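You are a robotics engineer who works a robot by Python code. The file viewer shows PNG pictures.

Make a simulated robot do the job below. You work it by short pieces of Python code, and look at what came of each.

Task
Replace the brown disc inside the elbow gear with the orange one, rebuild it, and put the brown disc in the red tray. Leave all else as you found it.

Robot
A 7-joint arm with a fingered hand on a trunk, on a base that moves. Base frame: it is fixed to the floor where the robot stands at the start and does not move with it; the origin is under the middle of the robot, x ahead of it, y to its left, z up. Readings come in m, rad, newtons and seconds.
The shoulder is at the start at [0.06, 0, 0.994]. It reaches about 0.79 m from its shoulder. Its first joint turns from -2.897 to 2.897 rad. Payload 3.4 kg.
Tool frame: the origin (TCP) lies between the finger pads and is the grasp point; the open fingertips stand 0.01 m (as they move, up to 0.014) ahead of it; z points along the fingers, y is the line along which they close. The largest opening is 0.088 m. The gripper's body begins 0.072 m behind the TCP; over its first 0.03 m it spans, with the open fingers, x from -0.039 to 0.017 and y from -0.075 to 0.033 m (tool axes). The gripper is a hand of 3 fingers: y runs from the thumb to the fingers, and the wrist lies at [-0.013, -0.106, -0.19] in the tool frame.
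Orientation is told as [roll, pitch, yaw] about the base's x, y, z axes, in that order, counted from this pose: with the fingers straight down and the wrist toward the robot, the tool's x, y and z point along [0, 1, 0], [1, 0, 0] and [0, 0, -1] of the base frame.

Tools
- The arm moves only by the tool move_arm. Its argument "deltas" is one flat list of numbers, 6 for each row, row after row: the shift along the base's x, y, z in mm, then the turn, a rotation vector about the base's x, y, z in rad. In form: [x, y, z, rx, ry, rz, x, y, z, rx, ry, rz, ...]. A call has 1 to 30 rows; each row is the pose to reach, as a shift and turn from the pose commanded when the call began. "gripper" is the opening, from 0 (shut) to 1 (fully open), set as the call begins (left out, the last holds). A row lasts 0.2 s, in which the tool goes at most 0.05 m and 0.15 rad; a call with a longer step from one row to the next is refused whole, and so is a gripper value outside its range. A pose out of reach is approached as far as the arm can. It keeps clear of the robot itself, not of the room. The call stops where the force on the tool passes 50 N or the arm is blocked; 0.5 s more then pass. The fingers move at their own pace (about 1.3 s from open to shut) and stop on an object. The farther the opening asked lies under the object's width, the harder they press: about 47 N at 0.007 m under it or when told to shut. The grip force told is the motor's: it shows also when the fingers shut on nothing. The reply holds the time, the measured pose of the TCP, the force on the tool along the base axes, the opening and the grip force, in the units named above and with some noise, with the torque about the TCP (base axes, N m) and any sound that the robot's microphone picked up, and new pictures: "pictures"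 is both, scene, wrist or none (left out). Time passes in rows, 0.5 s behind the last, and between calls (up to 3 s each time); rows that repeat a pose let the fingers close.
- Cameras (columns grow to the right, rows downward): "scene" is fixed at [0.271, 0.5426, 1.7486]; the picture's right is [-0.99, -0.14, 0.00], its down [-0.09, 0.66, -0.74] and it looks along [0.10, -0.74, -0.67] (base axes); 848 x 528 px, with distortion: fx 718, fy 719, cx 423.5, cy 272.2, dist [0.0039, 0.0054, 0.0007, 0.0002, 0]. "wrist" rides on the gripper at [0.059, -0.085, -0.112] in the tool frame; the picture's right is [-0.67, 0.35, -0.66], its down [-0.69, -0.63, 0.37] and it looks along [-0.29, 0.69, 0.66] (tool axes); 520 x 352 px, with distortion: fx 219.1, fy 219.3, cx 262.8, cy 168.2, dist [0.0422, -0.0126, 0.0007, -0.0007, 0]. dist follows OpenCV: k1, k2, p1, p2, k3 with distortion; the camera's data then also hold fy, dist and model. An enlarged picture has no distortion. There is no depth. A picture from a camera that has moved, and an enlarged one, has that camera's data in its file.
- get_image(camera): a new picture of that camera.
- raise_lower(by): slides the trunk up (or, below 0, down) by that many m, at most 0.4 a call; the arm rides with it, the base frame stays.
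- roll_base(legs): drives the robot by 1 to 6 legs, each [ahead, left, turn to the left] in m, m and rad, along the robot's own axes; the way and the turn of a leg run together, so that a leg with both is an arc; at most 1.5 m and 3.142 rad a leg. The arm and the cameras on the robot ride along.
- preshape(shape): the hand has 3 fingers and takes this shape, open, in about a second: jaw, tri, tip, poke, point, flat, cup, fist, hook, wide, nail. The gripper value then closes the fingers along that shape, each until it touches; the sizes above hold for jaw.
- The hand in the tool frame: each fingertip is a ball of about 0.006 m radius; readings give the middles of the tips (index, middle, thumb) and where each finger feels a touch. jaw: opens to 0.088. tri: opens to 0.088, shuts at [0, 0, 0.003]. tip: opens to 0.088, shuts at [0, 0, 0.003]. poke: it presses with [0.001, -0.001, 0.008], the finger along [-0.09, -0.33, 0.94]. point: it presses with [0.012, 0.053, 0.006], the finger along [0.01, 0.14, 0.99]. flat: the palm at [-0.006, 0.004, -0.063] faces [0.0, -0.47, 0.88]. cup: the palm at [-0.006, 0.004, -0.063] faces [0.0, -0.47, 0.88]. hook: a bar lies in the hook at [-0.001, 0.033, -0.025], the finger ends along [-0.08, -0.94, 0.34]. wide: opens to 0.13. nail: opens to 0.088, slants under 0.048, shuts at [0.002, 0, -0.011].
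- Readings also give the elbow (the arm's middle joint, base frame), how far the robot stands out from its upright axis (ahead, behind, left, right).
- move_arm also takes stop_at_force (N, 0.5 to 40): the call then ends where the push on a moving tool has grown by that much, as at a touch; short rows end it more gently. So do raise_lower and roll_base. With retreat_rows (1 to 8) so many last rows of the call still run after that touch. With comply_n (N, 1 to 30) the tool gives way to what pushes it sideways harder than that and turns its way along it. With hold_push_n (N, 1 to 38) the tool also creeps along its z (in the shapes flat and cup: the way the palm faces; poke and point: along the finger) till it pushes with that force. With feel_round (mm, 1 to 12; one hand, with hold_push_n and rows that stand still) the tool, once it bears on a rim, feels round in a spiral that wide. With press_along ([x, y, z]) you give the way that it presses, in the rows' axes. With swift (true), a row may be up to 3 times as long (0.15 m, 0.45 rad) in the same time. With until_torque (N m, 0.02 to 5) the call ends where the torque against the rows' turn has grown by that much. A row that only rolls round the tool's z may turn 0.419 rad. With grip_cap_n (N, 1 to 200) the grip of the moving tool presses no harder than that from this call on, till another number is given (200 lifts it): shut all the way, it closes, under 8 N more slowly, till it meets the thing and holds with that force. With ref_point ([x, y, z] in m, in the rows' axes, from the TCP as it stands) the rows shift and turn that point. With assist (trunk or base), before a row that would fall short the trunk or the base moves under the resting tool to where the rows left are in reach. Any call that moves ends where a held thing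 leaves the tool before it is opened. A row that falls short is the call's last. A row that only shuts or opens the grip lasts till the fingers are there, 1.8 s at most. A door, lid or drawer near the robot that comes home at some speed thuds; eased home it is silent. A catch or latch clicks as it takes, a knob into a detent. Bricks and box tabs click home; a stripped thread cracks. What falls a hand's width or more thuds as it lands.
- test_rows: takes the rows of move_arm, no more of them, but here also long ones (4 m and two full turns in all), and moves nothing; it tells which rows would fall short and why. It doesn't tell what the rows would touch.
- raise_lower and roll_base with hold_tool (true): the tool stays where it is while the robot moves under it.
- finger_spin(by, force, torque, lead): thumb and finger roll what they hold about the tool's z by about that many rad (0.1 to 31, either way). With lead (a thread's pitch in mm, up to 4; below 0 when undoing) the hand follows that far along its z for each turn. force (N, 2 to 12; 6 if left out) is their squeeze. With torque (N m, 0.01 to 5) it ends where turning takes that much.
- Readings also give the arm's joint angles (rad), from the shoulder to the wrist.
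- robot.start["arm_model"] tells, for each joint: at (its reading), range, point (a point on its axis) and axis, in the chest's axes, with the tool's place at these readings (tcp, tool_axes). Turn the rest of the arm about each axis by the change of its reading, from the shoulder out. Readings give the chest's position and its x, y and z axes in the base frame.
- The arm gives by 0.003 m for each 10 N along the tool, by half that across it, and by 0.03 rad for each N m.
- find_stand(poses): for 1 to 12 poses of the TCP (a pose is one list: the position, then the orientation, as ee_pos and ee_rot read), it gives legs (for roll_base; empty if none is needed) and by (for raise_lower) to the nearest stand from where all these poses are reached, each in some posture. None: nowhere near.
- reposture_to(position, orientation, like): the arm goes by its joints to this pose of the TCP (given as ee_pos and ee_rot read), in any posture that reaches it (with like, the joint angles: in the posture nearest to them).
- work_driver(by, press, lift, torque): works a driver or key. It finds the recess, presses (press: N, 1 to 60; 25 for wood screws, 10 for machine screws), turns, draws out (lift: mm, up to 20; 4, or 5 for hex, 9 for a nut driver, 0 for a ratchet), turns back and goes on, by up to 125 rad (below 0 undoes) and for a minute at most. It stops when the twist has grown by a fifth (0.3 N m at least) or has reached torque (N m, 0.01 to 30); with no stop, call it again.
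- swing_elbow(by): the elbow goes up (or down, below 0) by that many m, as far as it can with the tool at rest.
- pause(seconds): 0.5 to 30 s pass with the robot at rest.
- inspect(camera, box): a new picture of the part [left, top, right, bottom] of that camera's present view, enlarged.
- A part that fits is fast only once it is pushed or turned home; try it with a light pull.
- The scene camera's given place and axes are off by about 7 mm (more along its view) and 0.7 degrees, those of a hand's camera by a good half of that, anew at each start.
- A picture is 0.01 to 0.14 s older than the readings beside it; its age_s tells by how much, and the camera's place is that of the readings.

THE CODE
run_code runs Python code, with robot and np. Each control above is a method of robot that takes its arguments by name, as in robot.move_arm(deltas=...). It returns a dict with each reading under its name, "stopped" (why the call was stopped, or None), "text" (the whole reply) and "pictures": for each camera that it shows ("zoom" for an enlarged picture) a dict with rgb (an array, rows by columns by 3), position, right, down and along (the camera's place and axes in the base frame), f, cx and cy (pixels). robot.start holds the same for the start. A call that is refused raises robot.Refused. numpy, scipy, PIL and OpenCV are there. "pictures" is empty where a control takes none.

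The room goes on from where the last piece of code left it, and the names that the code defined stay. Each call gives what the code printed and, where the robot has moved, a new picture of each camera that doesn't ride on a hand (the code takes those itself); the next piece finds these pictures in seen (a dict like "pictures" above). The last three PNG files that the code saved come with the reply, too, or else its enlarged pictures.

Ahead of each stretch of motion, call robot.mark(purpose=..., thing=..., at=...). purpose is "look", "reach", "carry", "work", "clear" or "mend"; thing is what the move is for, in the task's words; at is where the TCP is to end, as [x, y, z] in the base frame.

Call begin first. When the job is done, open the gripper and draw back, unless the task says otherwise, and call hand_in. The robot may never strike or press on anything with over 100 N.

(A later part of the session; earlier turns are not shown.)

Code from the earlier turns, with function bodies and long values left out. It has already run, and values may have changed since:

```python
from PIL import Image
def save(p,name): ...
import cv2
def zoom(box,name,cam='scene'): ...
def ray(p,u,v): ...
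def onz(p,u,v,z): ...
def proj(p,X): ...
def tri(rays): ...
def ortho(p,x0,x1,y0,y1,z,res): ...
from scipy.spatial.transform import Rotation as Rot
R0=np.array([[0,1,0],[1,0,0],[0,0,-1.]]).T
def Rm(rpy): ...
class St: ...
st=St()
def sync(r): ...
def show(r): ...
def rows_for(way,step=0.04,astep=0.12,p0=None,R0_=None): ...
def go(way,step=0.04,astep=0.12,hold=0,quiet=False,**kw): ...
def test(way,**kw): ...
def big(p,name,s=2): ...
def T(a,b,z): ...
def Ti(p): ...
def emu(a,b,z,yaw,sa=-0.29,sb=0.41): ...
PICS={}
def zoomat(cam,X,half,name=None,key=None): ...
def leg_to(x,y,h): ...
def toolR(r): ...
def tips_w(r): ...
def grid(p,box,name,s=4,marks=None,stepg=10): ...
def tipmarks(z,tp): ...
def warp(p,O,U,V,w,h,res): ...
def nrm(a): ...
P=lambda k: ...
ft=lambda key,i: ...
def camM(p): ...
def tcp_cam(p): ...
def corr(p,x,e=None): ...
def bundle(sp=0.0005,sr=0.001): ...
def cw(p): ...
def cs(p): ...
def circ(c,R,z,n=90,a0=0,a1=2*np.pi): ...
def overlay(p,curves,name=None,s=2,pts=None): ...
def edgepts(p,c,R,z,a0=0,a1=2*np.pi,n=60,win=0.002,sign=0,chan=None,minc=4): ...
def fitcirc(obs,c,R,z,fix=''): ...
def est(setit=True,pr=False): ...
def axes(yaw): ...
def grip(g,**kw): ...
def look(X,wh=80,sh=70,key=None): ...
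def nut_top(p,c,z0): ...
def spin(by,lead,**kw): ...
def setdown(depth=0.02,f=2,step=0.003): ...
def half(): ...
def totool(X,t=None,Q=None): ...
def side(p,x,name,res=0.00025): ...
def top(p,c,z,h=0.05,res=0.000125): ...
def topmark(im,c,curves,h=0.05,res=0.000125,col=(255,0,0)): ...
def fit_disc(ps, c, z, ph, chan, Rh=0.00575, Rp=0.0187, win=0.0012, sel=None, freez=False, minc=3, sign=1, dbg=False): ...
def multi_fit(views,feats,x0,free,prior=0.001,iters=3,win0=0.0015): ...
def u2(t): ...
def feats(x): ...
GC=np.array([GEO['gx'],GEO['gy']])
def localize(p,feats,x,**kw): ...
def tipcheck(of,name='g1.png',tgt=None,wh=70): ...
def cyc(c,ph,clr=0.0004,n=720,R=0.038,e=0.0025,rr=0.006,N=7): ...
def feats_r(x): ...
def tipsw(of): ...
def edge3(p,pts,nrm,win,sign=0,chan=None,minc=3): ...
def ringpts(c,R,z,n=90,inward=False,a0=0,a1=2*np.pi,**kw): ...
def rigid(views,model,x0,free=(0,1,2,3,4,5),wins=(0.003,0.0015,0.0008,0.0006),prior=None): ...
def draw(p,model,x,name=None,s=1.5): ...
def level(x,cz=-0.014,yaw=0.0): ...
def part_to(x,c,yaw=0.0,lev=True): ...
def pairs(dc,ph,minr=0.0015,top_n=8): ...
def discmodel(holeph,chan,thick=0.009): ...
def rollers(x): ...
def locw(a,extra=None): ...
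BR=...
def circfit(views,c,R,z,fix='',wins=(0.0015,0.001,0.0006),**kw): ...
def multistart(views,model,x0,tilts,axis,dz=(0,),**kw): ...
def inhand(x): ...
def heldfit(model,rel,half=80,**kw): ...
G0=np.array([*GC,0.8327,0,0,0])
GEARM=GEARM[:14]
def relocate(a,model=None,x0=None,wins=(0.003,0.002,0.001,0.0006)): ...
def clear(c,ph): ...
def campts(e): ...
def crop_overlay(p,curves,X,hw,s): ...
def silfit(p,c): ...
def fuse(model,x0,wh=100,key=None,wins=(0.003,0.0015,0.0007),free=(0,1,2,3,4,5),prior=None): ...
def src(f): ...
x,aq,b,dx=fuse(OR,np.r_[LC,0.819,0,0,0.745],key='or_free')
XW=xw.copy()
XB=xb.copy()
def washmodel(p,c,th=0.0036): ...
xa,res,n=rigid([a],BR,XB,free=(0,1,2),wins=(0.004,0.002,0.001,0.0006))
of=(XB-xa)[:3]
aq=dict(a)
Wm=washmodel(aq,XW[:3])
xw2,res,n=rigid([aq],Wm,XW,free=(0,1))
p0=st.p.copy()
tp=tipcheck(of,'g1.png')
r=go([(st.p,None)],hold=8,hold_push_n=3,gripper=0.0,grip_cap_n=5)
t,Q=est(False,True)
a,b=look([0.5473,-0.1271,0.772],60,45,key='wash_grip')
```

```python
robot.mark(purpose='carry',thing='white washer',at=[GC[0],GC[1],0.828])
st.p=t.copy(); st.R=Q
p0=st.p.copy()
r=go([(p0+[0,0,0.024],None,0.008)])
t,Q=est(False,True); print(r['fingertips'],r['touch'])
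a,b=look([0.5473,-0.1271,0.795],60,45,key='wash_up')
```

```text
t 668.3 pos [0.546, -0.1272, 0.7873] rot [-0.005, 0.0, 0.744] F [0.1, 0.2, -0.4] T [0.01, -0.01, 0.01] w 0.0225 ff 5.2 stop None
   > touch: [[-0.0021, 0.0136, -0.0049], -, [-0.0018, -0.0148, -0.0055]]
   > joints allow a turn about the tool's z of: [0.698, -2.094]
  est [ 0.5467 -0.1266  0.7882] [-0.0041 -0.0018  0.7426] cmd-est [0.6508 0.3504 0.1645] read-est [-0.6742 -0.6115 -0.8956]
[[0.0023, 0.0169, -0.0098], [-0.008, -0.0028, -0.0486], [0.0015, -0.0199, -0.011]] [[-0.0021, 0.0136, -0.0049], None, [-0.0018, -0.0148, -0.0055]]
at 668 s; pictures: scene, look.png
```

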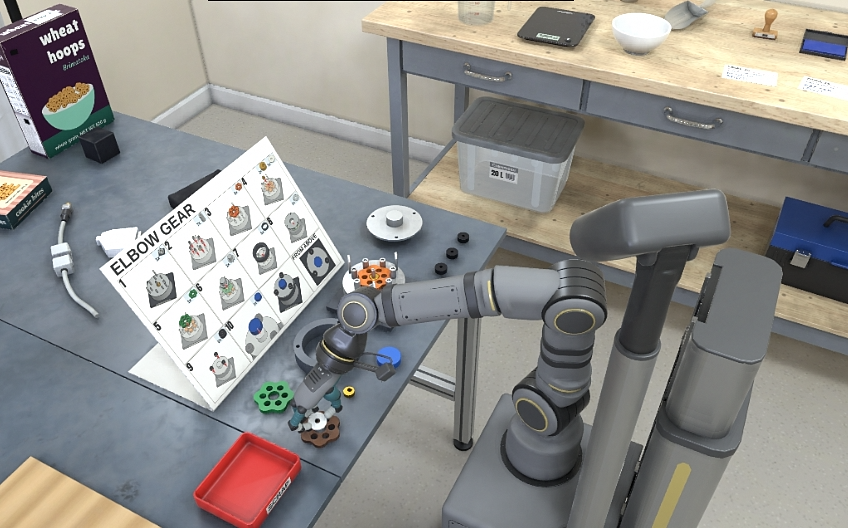

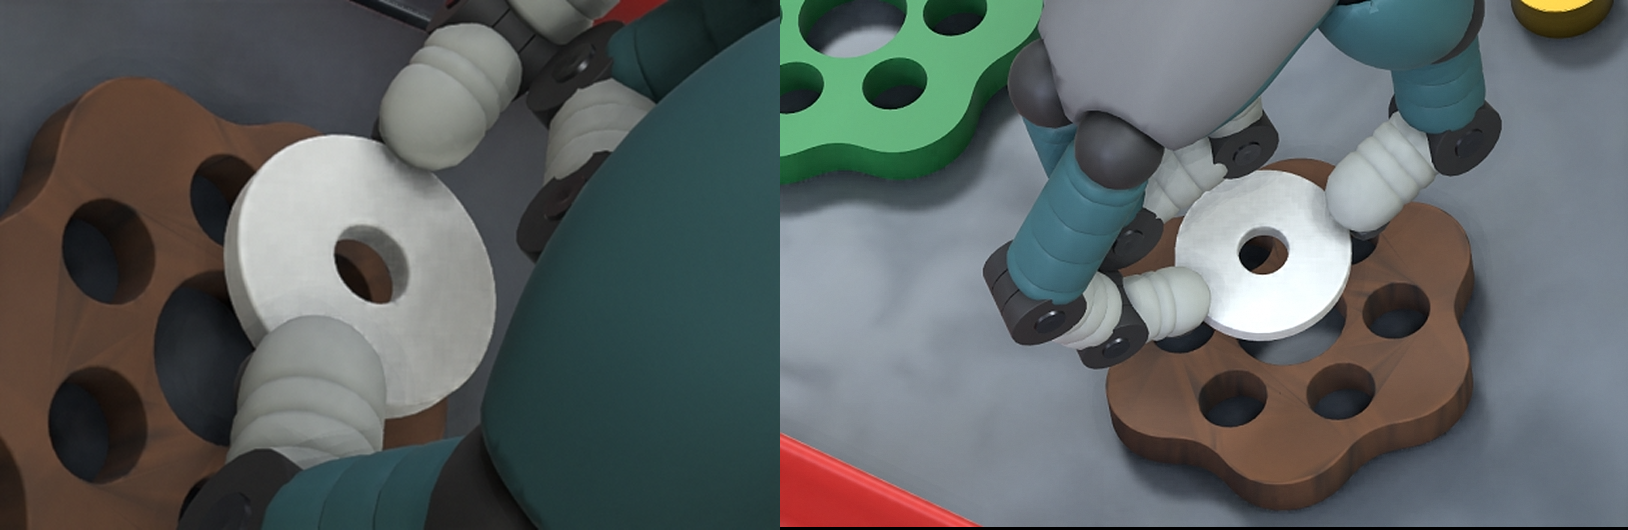

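```python
def wfit(views,x0,wins=(0.003,0.002,0.001,0.0006),free=(0,1,2,3,4),th=0.0036,prior=None):
    x=np.array(x0,float)
    o,d=ray(views[0],*proj(views[0],x[:3])[0]); azs=[]
    for p in views: o,d=ray(p,*proj(p,x[:3])[0]); azs.append(np.arctan2(d[1],d[0]))
    M=[ringpts([0,0],0.015,0,90,sign=-1,facing=-1),ringpts([0,0],0.0043,0,50,sign=1,minc=8),ringpts([0,0],0.015,-th,90,sign=-1,facing=1)]
    return rigid(views,M,x,free=free,wins=wins,prior=prior),M
xa,res,n=rigid([b],BR,XB,free=(0,1,5),wins=(0.002,0.001,0.0006)); print('brown',xa,res,n); XB2=xa
xa,res,n=rigid([a],BR,XB2,free=(0,1,2),wins=(0.003,0.002,0.001,0.0006)); of=(XB2-xa)[:3]; print(of*1000,res,n)
aq=dict(a); aq['position']=a['position']+of
tx,ty=axes(0.743)
best=[]
for tl in (0.1,0.2,0.3):
    x0=np.r_[0.5473,-0.1271,0.795,-tl*ty[:2],0]
    (xx,res,n),M=wfit([aq,b],x0); print(xx,res,n); best.append((n/(0.05+res),xx))
xx=max(best,key=lambda q:q[0])[1]
(xs,res,n),M=wfit([a],xx-np.r_[of,0,0,0],wins=(0.001,0.0006)); print('wrist only',xs,res,n)
Image.fromarray(np.hstack([draw(aq,M,xx,None,1.5),draw(b,M,xx,None,1)[:528]])).save('g1.png')
print('tilt about ty',xx[3:5]@ty[:2],'about tx',xx[3:5]@tx[:2], inhand(xs))
```

```text
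brown [ 0.5454 -0.132   0.768   0.      0.      0.7386] 0.12414997261128713 229
[ 0.3546  0.2033 -2.9939] 0.12758334377690506 146
[ 0.5463 -0.1278  0.7932 -0.1936 -0.1528  0.    ] 0.07677499064068227 203
[ 0.5463 -0.1278  0.7931 -0.1935 -0.1531  0.    ] 0.07525321676514485 203
[ 0.5463 -0.1278  0.7931 -0.1932 -0.1532  0.    ] 0.07663846379377115 203
wrist only [ 0.5467 -0.128   0.7955 -0.1939 -0.1573  0.    ] 0.026561767223053784 104
Traceback (most recent call last):
  File "code111", line 17, in <module>
    Image.fromarray(np.hstack([draw(aq,M,xx,None,1.5),draw(b,M,xx,None,1)[:528]])).save('g1.png')
                    ~~~~~~~~~^^^^^^^^^^^^^^^^^^^^^^^^^^^^^^^^^^^^^^^^^^^^^^^^^^^^
ValueError: all the input array dimensions except for the concatenation axis must match exactly, but along dimension 0, the array at index 0 has size 530 and the array at index 1 has size 527
at 668 s; pictures: none, as the robot has not moved
```

```python
relW=inhand(xs); print(relW[0], relW[1].as_rotvec())
pt,Rt=part_to(xx,[GC[0],GC[1],0.851],yaw=0.2-0.743)
print(pt,Rt.as_euler('xyz'))
from scipy.spatial.transform import Slerp
sl=Slerp([0,1],Rot.concatenate([st.R,Rt]))
way=[([0.543,-0.17,0.83],sl(0.2),0.03),([0.526,-0.33,0.876],sl(0.75),0.035),([pt[0]+0.001,pt[1]+0.02,0.874],Rt,0.03),([pt[0],pt[1],0.864],Rt,0.015),(pt,Rt,0.01)]
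test(way)
```

```text
[-0.0011 -0.0009 -0.0074] [-0.2401 -0.0748 -0.7385]
[ 0.5159 -0.4456  0.8465] [ 0.2433 -0.0178  0.1973]
every row is in reach
fingertips at the last pose, as now bent (base frame): [[0.532, -0.444, 0.856], [0.517, -0.466, 0.89], [0.496, -0.452, 0.856]]
at 668 s; pictures: scene
```

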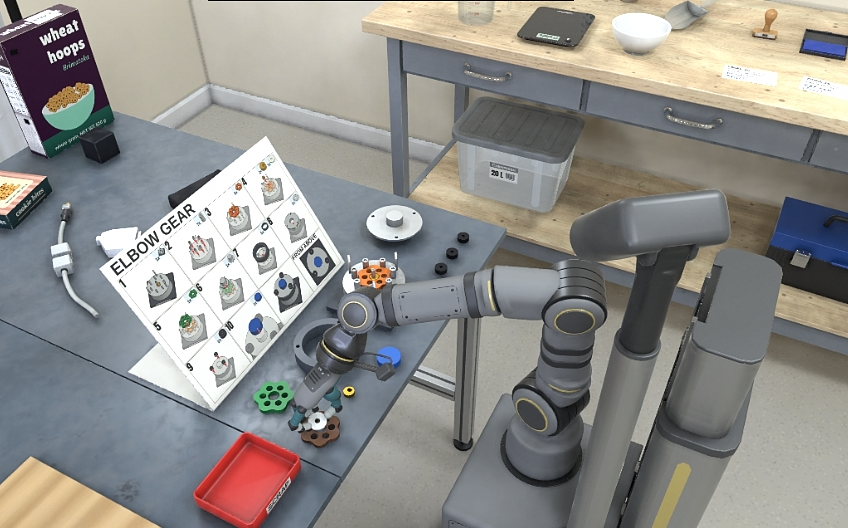

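```python
r=go(way); print(r['fingertips'],r['touch'])
def side(A,B,name='g1.png'):
    h=min(A.shape[0],B.shape[0]); Image.fromarray(np.hstack([A[:h],B[:h]])).save(name)
def relpose(rel):
    t,Q=est(False); Rt=Q.as_matrix()@R0; Rp=Q*rel[1]; zax=Rp.apply([0,0,1.]); rv=np.cross([0,0,1.],zax); rv*=np.arcsin(np.linalg.norm(rv))/max(np.linalg.norm(rv),1e-9)
    yaw=(Rot.from_rotvec(rv).inv()*Rp).as_rotvec()[2]; return np.r_[t+Rt@rel[0],rv[:2],yaw]
def wcheck(key=None):
    a,b=look([*GC,0.838],85,45,key=key)
    aq,dx,res,n=relocate(a); print('  wrist off',dx*1000,res,n)
    x0=relpose(relW); x0[5]=0
    (xs,res,n),M=wfit([a],x0,wins=(0.002,0.001,0.0006)); print('  wrist only',xs+np.r_[dx,0,0,0],res,n)
    (x,res,n),M=wfit([aq,b],xs+np.r_[dx,0,0,0],wins=(0.002,0.001,0.0006)); print('  fused',x,res,n,'rel GC',(x[:2]-GC)*1000)
    sh=[circ(GC,0.004,0.8392,30)]
    R=Rot.from_rotvec([x[3],x[4],0]).as_matrix(); cv=[m[0]@R.T+x[:3] for m in M]
    side(overlay(aq,cv+sh+[m_[0]+G0[:3] for m_ in GEARM[:7]],None,1.5),overlay(b,cv+sh,None,1))
    return x,aq,b
xw,aq,b=wcheck('wash_over')
```

```text
t 671.9 pos [0.5161, -0.4467, 0.8443] rot [0.24, -0.016, 0.197] F [0.3, 0.5, 0.3] T [0.03, -0.01, -0.03] w 0.0227 ff 5.2 stop None
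   > touch: [[-0.0027, 0.0128, -0.0055], -, [-0.0019, -0.0154, -0.0037]]
   > joints allow a turn about the tool's z of: [2.618, -1.222]
[[0.0023, 0.0169, -0.0098], [-0.008, -0.0028, -0.0486], [0.0022, -0.02, -0.0113]] [[-0.0027, 0.0128, -0.0055], None, [-0.0019, -0.0154, -0.0037]]
  wrist off [ 1.5479  0.7013 -1.2915] 0.058742010592766764 169
  wrist only [ 0.5165 -0.4478  0.8502 -0.0467 -0.0556  0.    ] 0.052490345263681015 107
  fused [ 0.5149 -0.4476  0.8524 -0.0403 -0.0265  0.    ] 0.091718116437281 214 rel GC [0.5038 0.0216]
at 672 s; pictures: scene, look.png, g1.png
```

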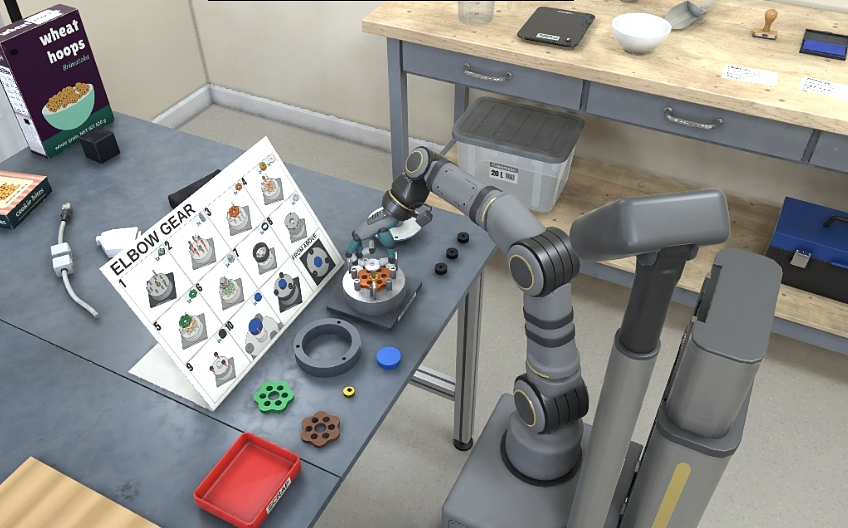

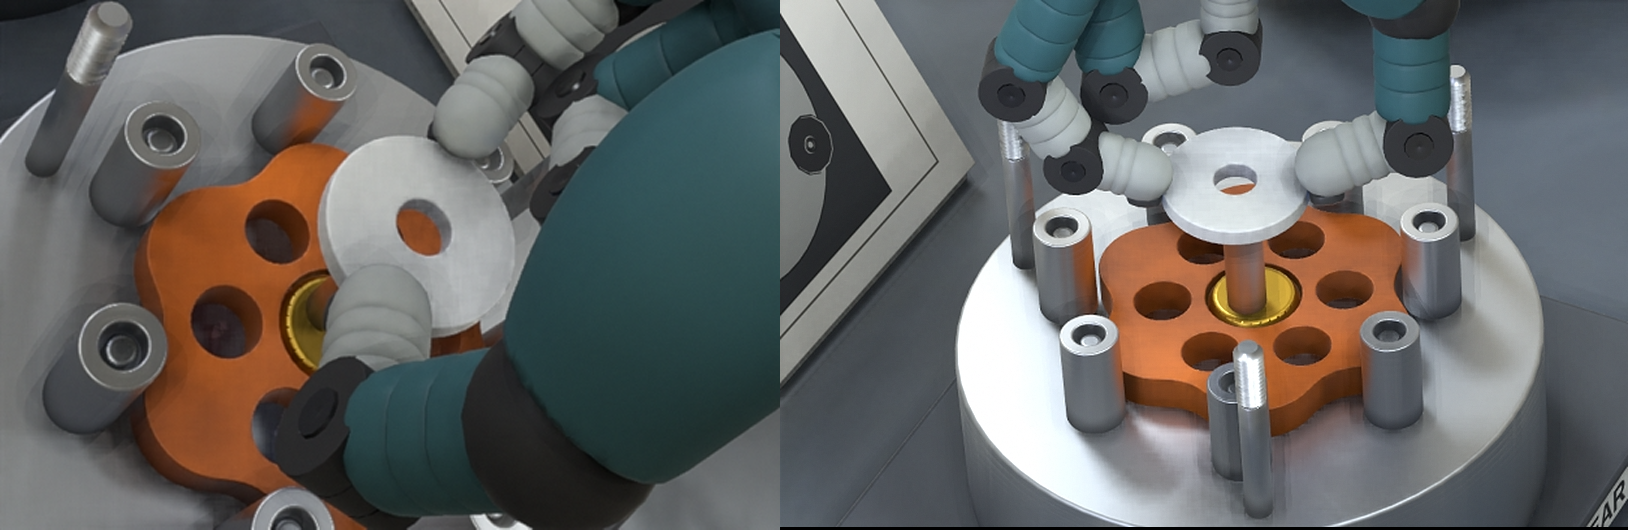

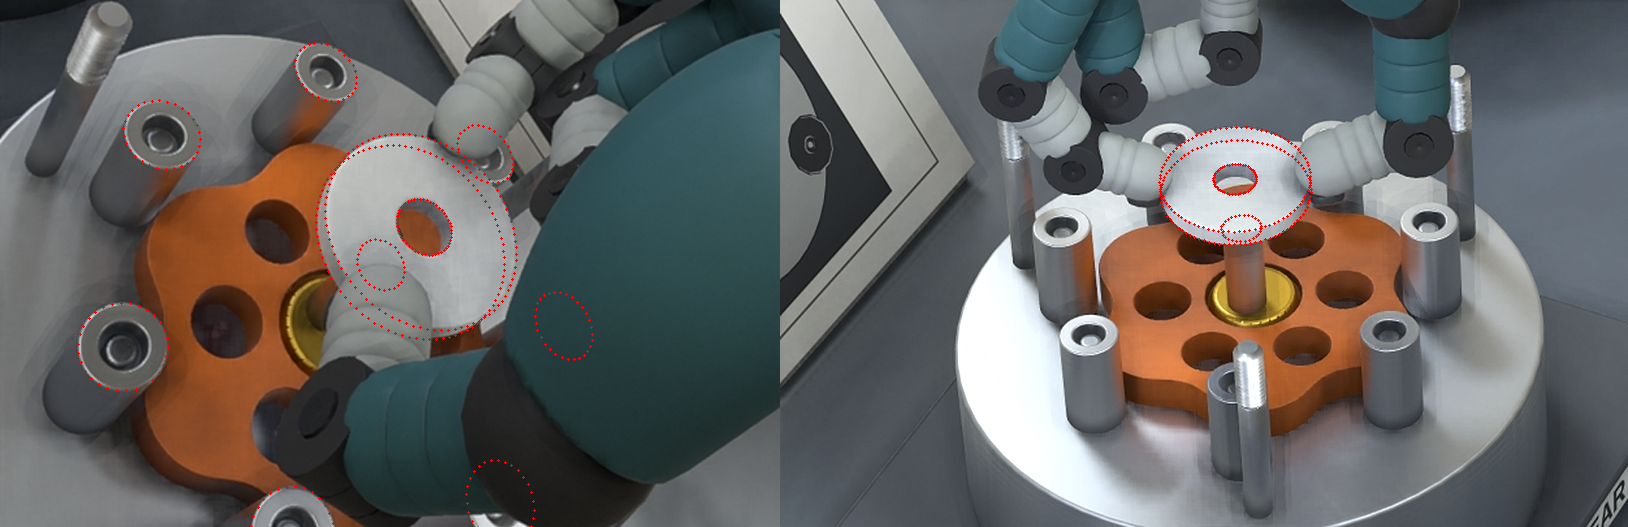

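```python
robot.mark(purpose='work',thing='white washer',at=[0.5155,-0.4456,0.830])
p1,R1=part_to(xw,[GC[0],GC[1],0.846])
r=go([(p1,R1,0.004),(p1-[0,0,0.0105],R1,0.002)],stop_at_force=1.6); print(r['fingertips'],r['touch'])
xw,aq,b=wcheck('wash_in')
```

```text
t 673.8 pos [0.5152, -0.4464, 0.8303] rot [0.29, -0.003, 0.196] F [0.2, -1.2, -0.4] T [0.01, 0.03, 0.02] w 0.0227 ff 5.7 stop None
   > touch: [[-0.0019, 0.0134, -0.0062], -, [-0.0012, -0.0156, -0.004]]
   > joints allow a turn about the tool's z of: [2.618, -1.222]
[[0.0023, 0.0169, -0.0098], [-0.008, -0.0028, -0.0486], [0.0022, -0.02, -0.0113]] [[-0.0019, 0.0134, -0.0062], None, [-0.0012, -0.0156, -0.004]]
  wrist off [ 1.6846  1.0032 -1.6089] 0.05926832175670756 147
  wrist only [ 0.515  -0.4474  0.8356  0.0043 -0.0287  0.    ] 0.05174802825448632 98
  fused [ 0.5141 -0.4474  0.8369  0.0119 -0.0125  0.    ] 0.08905268447334524 197 rel GC [-0.3231  0.2244]
at 674 s; pictures: scene, look.png, g1.png
```

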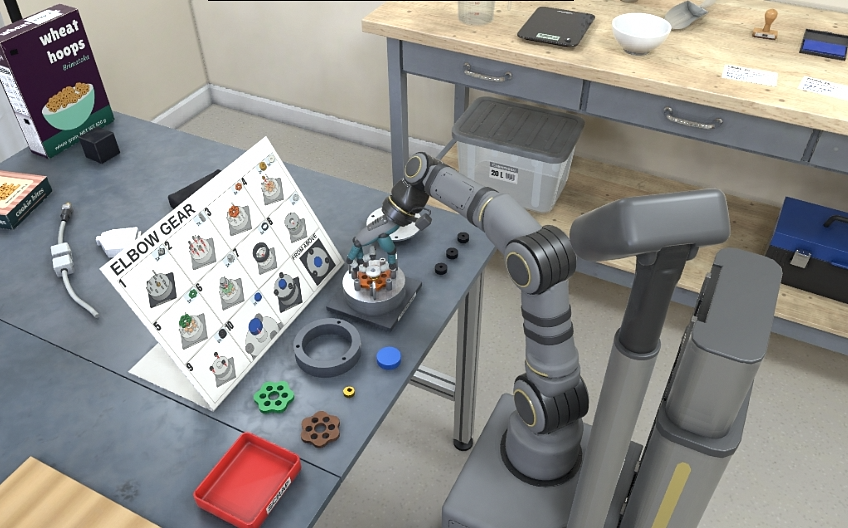

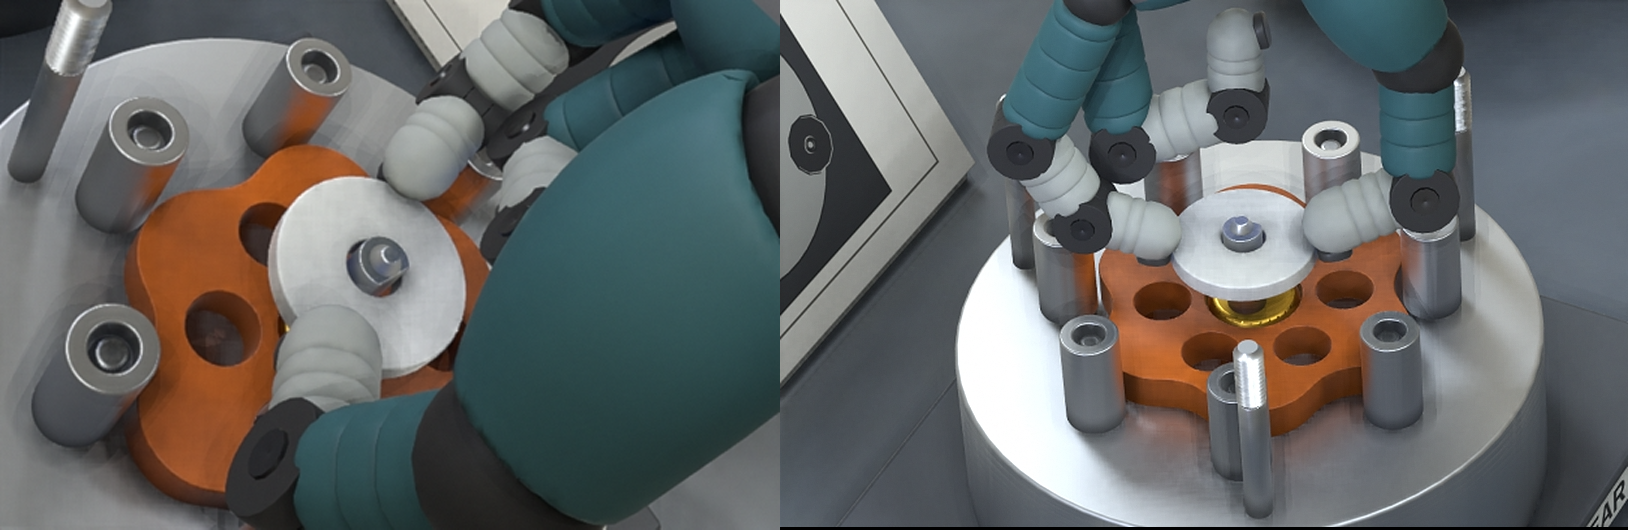

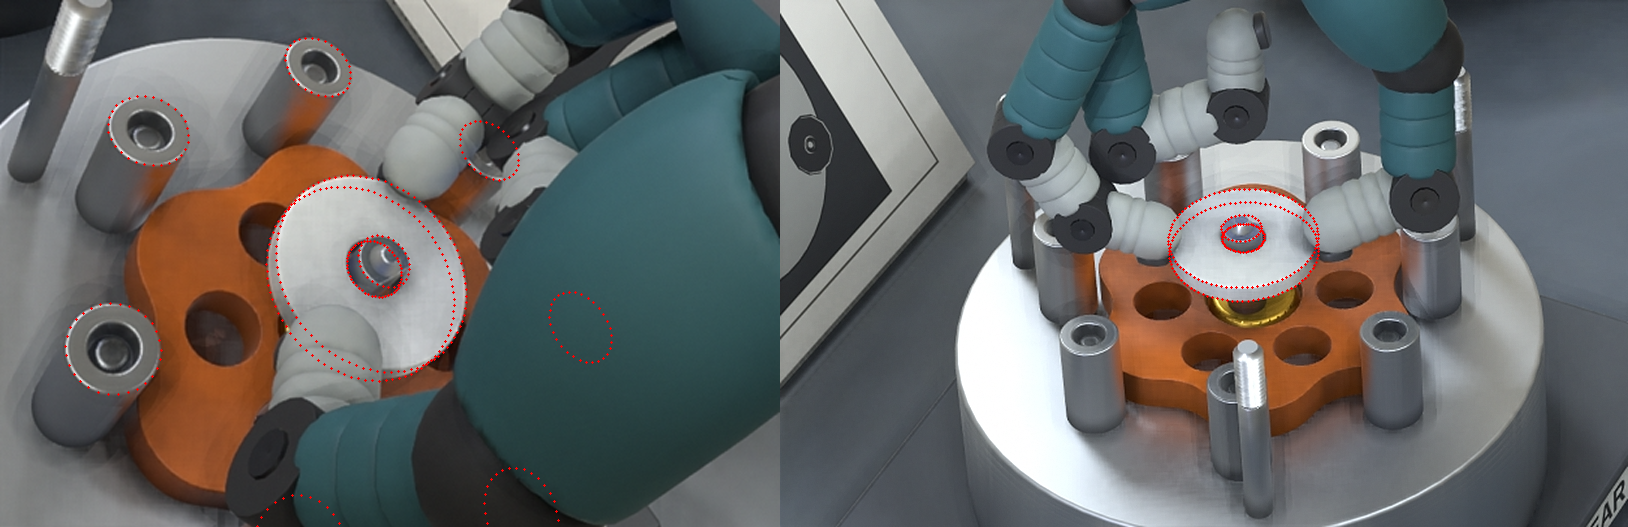

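```python
robot.mark(purpose='clear',thing='white washer',at=[0.515,-0.44,0.885])
p0=st.p.copy()
r=go([(p0,None)],gripper=0.42); print(r['fingertips'],r['touch'])
r=go([(p0+[0,0,0.025],None,0.015),([0.515,-0.435,0.885],[0,0,0.16],0.02)])
a,b=look([*GC,0.825],60,40,key='wash_free')
aq,dx,res,n=relocate(a); print(dx*1000,res,n)
(x,res,n),M=wfit([aq,b],np.r_[GC,0.823,0,0,0],wins=(0.002,0.001,0.0006)); print(x,res,n,(x[:2]-GC)*1000)
zc=cs(zoomat('scene',[0.516,-0.2125,0.766],24,'z1.png'))
```

```text
t 675.1 pos [0.5151, -0.4462, 0.8302] rot [0.29, -0.003, 0.196] F [-0.7, -0.4, 0.4] T [-0.06, -0.03, -0.01] w 0.0378 ff 0.1 stop None
   > mean force: [0.06, -0.33, 0.1]
   > joints allow a turn about the tool's z of: [2.618, -1.222]
Traceback (most recent call last):
  File "code115", line 3, in <module>
    r=go([(p0,None)],gripper=0.42); print(r['fingertips'],r['touch'])
                                                          ~^^^^^^^^^
KeyError: 'touch'
at 675 s; pictures: scene
```

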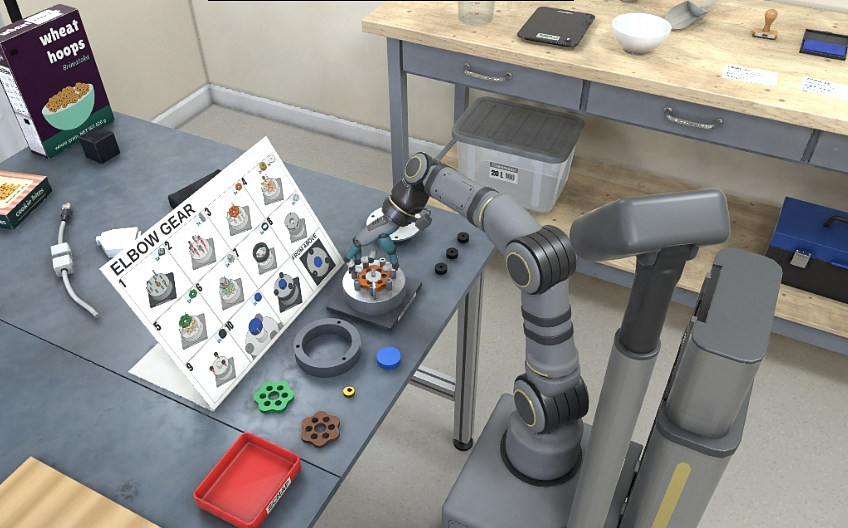

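```python
r=go([(p0+[0,0,0.025],None,0.015),([0.515,-0.435,0.885],[0,0,0.16],0.02)])
a,b=look([*GC,0.825],60,40,key='wash_free')
aq,dx,res,n=relocate(a); print(dx*1000,res,n)
(x,res,n),M=wfit([aq,b],np.r_[GC,0.823,0,0,0],wins=(0.002,0.001,0.0006)); print(x,res,n,(x[:2]-GC)*1000)
zc=cs(zoomat('scene',[0.516,-0.2125,0.766],24,'z1.png'))
```

```text
t 676.6 pos [0.5147, -0.4344, 0.8856] rot [0.004, -0.002, 0.16] F [-0.4, -0.3, 0.6] T [0.0, 0.01, -0.01] w 0.0379 ff 0.0 stop None
   > joints allow a turn about the tool's z of: [2.443, -1.222]
[ 0.9169  0.5185 -1.5096] 0.0630569659376655 166
[ 0.5144 -0.4472  0.8229  0.0113  0.0057  0.    ] 0.1011948320704531 210 [0.0426 0.3831]
at 677 s; pictures: scene, look.png, z1.png
```

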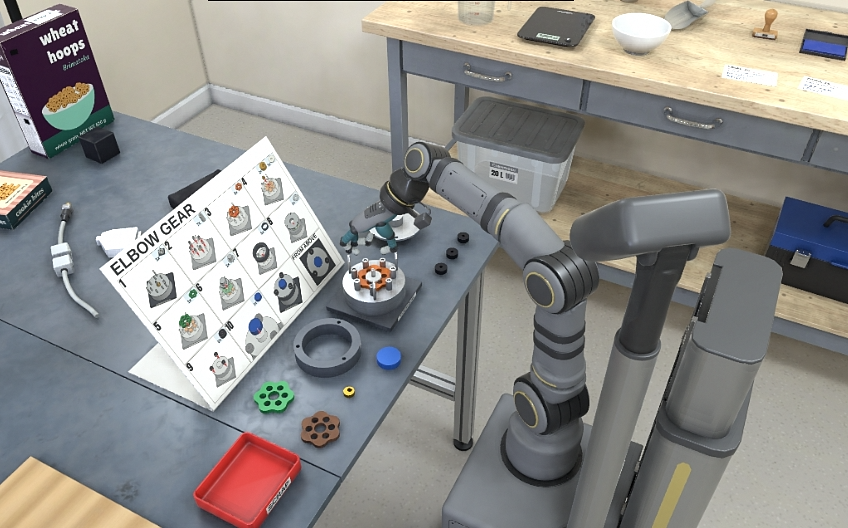

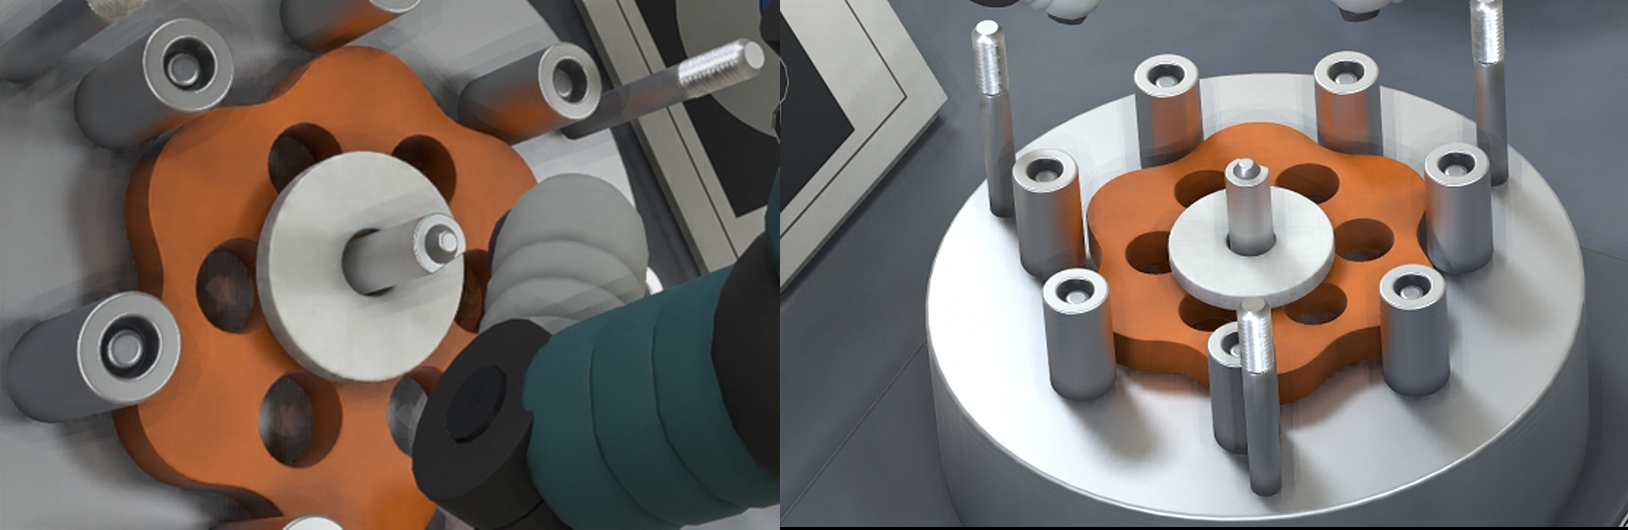

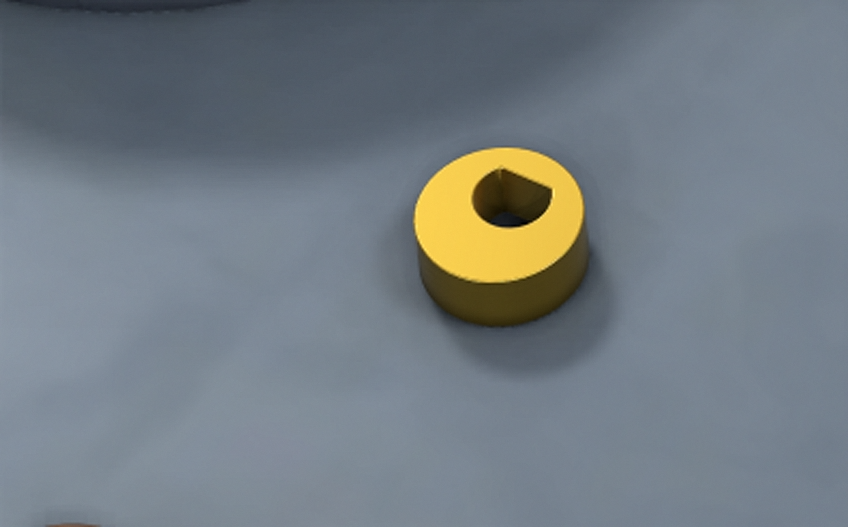

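```python
zc=cs(zoomat('scene',[0.516,-0.2125,0.766],24))
I1=top(zc,[0.516,-0.2155],0.768,h=0.015,res=0.00006)
zw=cw(zoomat('wrist',[*GC,0.839],40)); zw['position']=zw['position']+dx
zs=cs(zoomat('scene',[*GC,0.839],24))
I2=top(zw,GC,0.8392,h=0.0075,res=0.00003); I3=top(zs,GC,0.8392,h=0.0075,res=0.00003)
for I in (I2,I3):
    d=u2(-1.868); t=np.array([-d[1],d[0]])
    f=lambda q:(int(250-q[1]/0.00003),int(250-q[0]/0.00003))
    for s in np.linspace(-1,1,9): cv2.circle(I,f(d*0.003+t*s*0.004),1,(255,0,0),-1)
    for s in np.linspace(0,6.28,30): cv2.circle(I,f(u2(s)*0.004),1,(255,0,0),-1)
Image.fromarray(np.hstack([I1,I2,I3])).save('g1.png')
```

```text
at 677 s; pictures: g1.png
```

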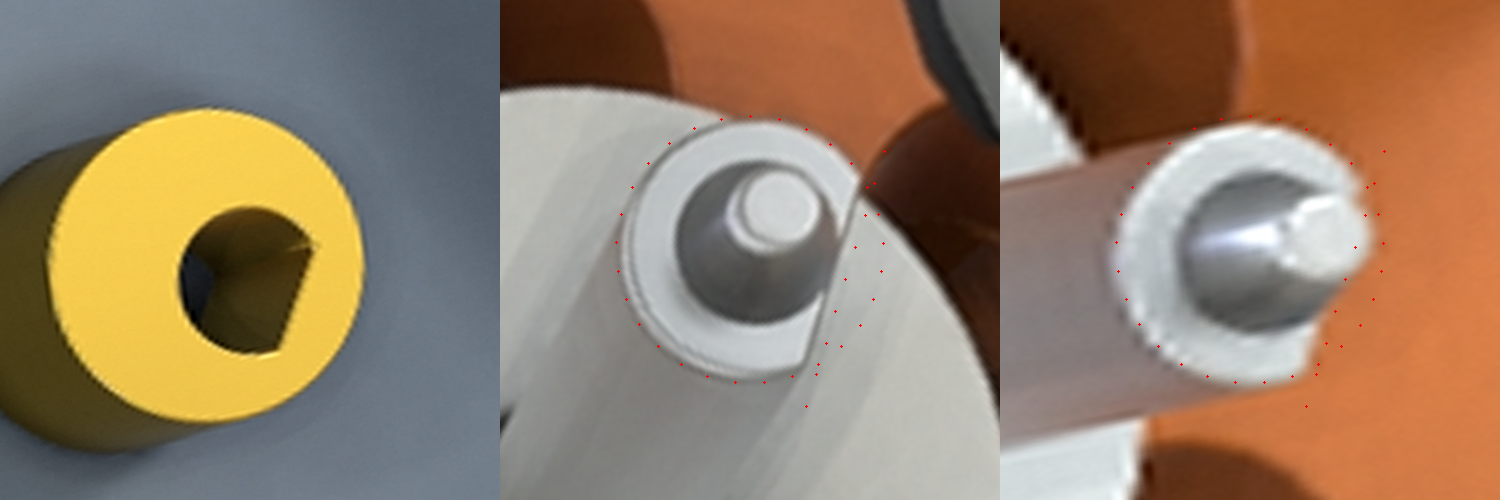

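```python
def cammodel():
    a0=np.arccos(2.9/4.4)
    bore=ringpts([0,0],0.0044,0,40,a0=a0+0.1,a1=2*np.pi-a0-0.1,sign=1,minc=6)
    s=np.linspace(-0.0028,0.0028,20); flat=(np.stack([np.full(20,0.0029),s,0*s],1),np.tile([1.,0,0],(20,1)),dict(sign=1,minc=6))
    rim=ringpts([-0.0025,0],0.0095,0,70,sign=-1,chan=(0.7,0.5,-0.9),minc=5)
    return [rim,bore,flat]
CAM=cammodel()
XC,res,n=rigid([zc],CAM,[0.5144,-0.2153,0.768,0,0,-1.889],free=(0,1,5),wins=(0.0015,0.0008,0.0005)); print(XC,res,n)
for k in ('cam_down','cam_free'): print(k,type(PICS[k]),len(PICS[k]), PICS[k][-1]['ee_pos'],PICS[k][-1]['grip_width'],PICS[k][-1].get('touch'),PICS[k][-1]['force'])
side(PICS['cam_down'][1]['rgb'],PICS['cam_free'][1]['rgb'])
draw(zc,CAM,XC,'g2.png',1)
```

```text
[ 0.5142 -0.2154  0.768   0.      0.     -1.8893] 0.0972723355823768 130
cam_down <class 'tuple'> 3 [0.5157, -0.2131, 0.7704] 0.0153 [[0.0011, 0.0102, 0.0037], None, [0.0008, -0.0104, 0.003]] [1.3, 0.7, 0.9]
cam_free <class 'tuple'> 3 [0.5156, -0.2133, 0.7704] 0.0312 [None, None, [0.0031, -0.0243, 0.0099]] [-0.5, 0.0, 2.0]
at 677 s; pictures: g1.png, g2.png
```

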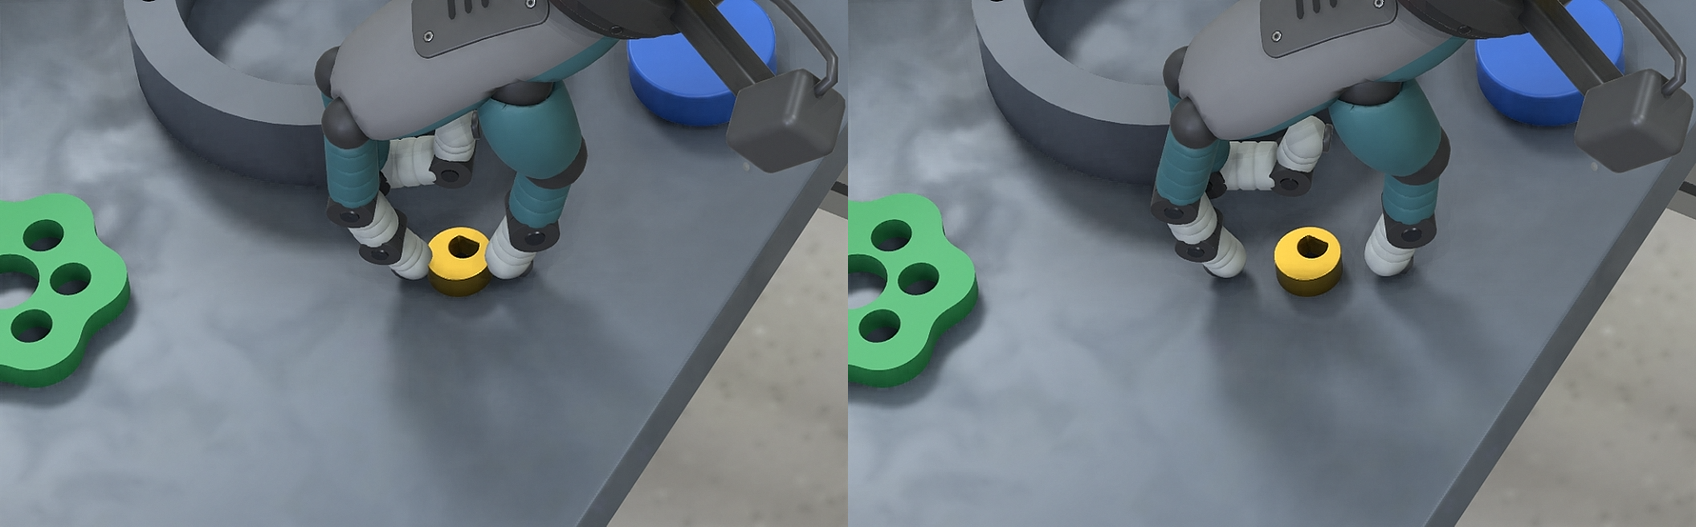

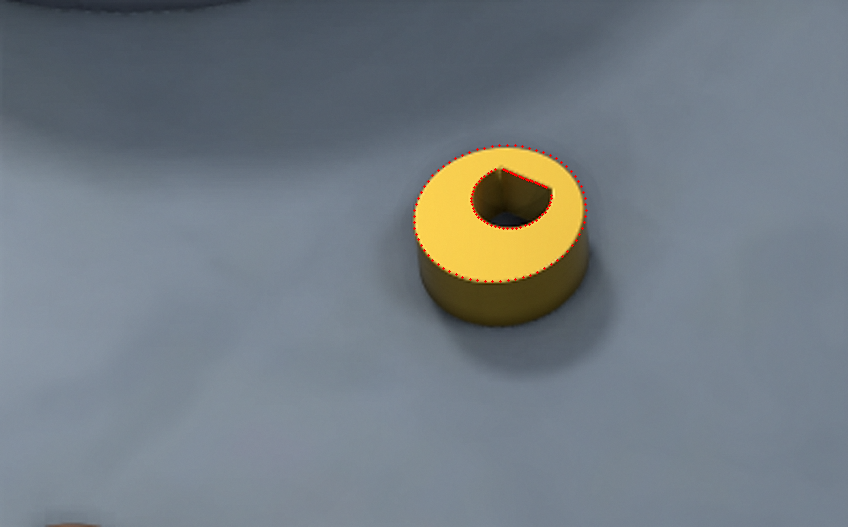

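```python
CC=XC[:2]-0.0025*u2(XC[5]); print(CC)
robot.mark(purpose='reach',thing='brass cam',at=[CC[0],CC[1],0.771])
r=robot.preshape(shape='tip'); st.r=r
r=go([([0.515,-0.34,0.875],[0,0,0.16],0.035),([0.5155,-0.235,0.83],None,0.035),([CC[0],CC[1],0.79],None,0.02)],gripper=0.33,grip_cap_n=3.5)
print(r['fingertips']); t,Q=est(False,True)
a,b=look([*CC,0.775],60,45,key='cam2_pre')
xa,res,n=rigid([a],CAM,XC,free=(0,1,2),wins=(0.003,0.0015,0.0008,0.0005),prior=[0.002]*3+[1]*3); of=(XC-xa)[:3]; print(of*1000,res,n)
tp=tipcheck(of,'g1.png'); print(tp, ((tp[0]+tp[2])/2-np.r_[CC,0.768])*1000)
```

```text
[ 0.515  -0.2131]
t 680.2 pos [0.5151, -0.2119, 0.7901] rot [-0.001, -0.001, 0.159] F [0.1, -0.4, 0.2] T [-0.01, 0.01, -0.03] w 0.0312 ff 0.0 stop None
   > joints allow a turn about the tool's z of: [0.0, -2.793]
[[0.0001, 0.0203, 0.0037], [-0.0081, -0.0028, -0.0391], [0.0003, -0.0204, 0.0023]]
  est [ 0.5138 -0.2114  0.7903] [ 0.0007 -0.0032  0.1604] cmd-est [ 1.2261 -1.6325 -0.3267] read-est [ 1.3332 -0.4663 -0.2267]
[ 1.2653 -0.5309 -2.0728] 0.10990988013201419 113
[[ 0.5351 -0.2086  0.7846]
 [ 0.5134 -0.2205  0.8273]
 [ 0.4949 -0.2149  0.7859]] [-0.0331  1.2947 17.2539]
at 680 s; pictures: scene, look.png, g1.png
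```

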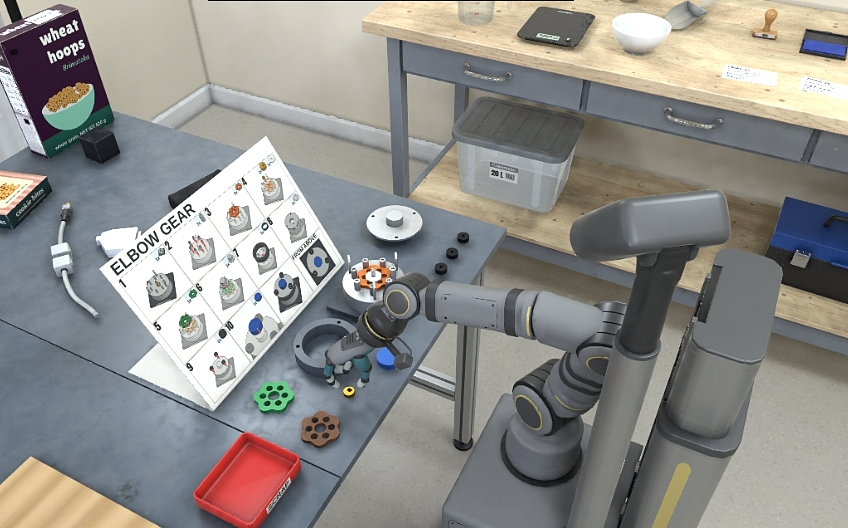

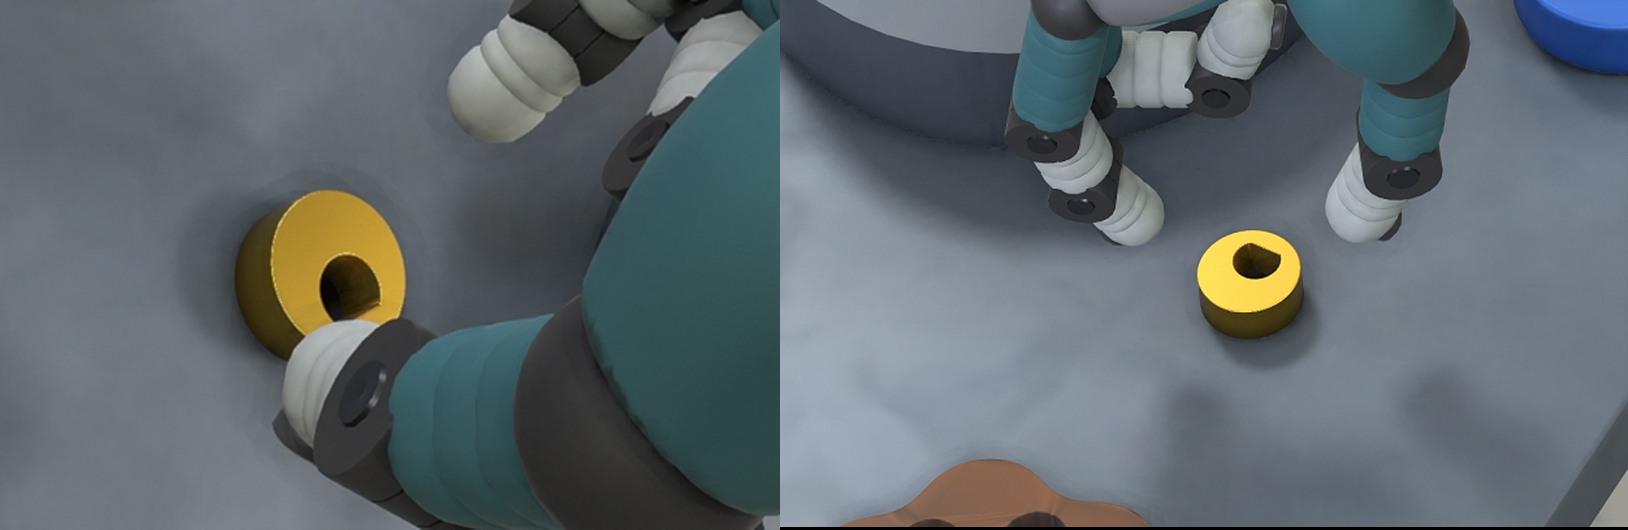

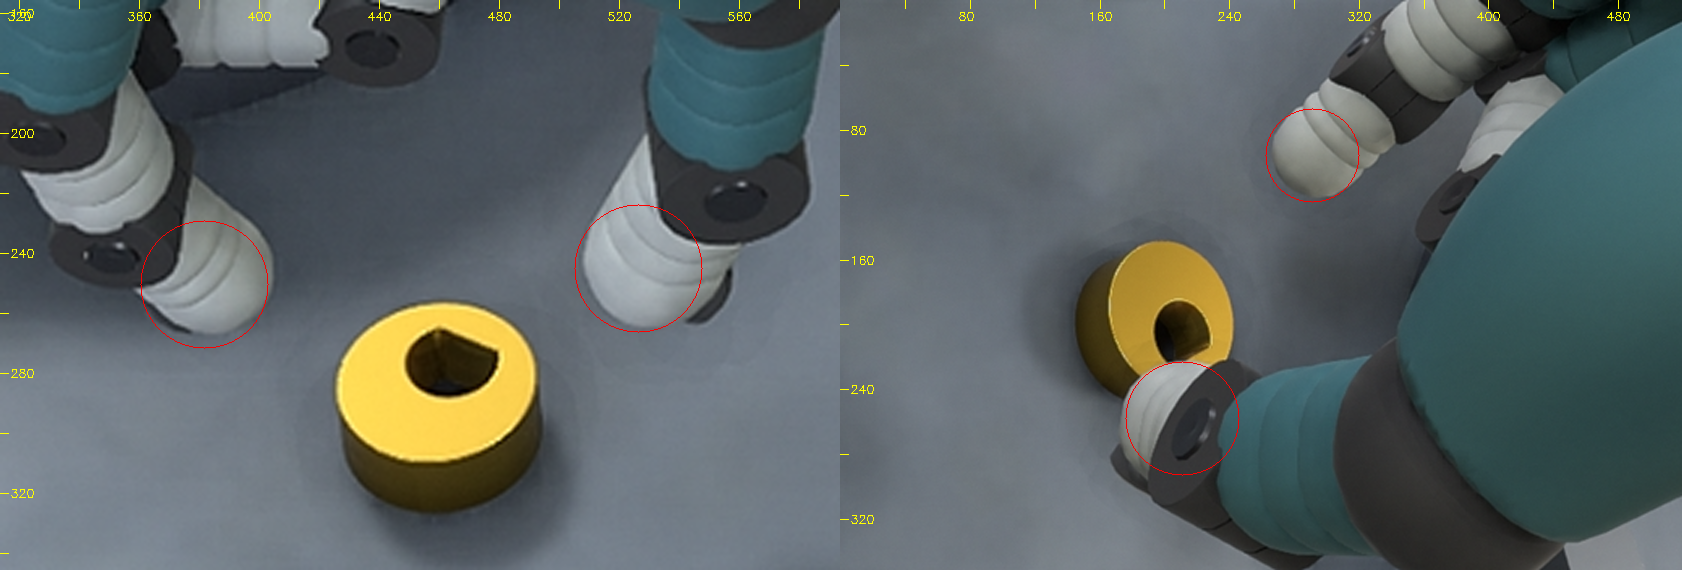

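```python
print(st.r['joint angles'],st.r['elbow'],st.r['chest position'])
p0=st.p.copy()
r=go([(p0+[0.0003,-0.0007,-0.012],None,0.012),(p0+[0.0003,-0.0007,-0.0187],None,0.007)]); print(r.get('touch'))
tp=tipcheck(of,'g1.png'); print(tp, ((tp[0]+tp[2])/2-np.r_[CC,0.768])*1000); est(False,True)
```

```text
[0.44, -0.508, 0.586, 2.236, 0.674, 0.794, -0.668] [0.1168, -0.1578, 1.0159] [0.1162, -0.2217, 0.7736]
t 681.5 pos [0.5141, -0.2135, 0.7717] rot [-0.001, -0.001, 0.159] F [-0.4, 0.5, -0.4] T [0.0, 0.0, -0.04] w 0.0312 ff 0.1 stop None
   > joints allow a turn about the tool's z of: [0.0, -3.142]
None
[[ 0.5361 -0.2099  0.765 ]
 [ 0.5146 -0.2217  0.8077]
 [ 0.4959 -0.2162  0.7663]] [ 1.0435  0.0239 -2.3579]
  est [ 0.5148 -0.2127  0.7707] [ 0.0007 -0.0018  0.1609] cmd-est [ 0.4455 -1.0625  0.5851] read-est [-0.7475 -0.7962  0.9851]
at 682 s; pictures: scene, g1.png
```

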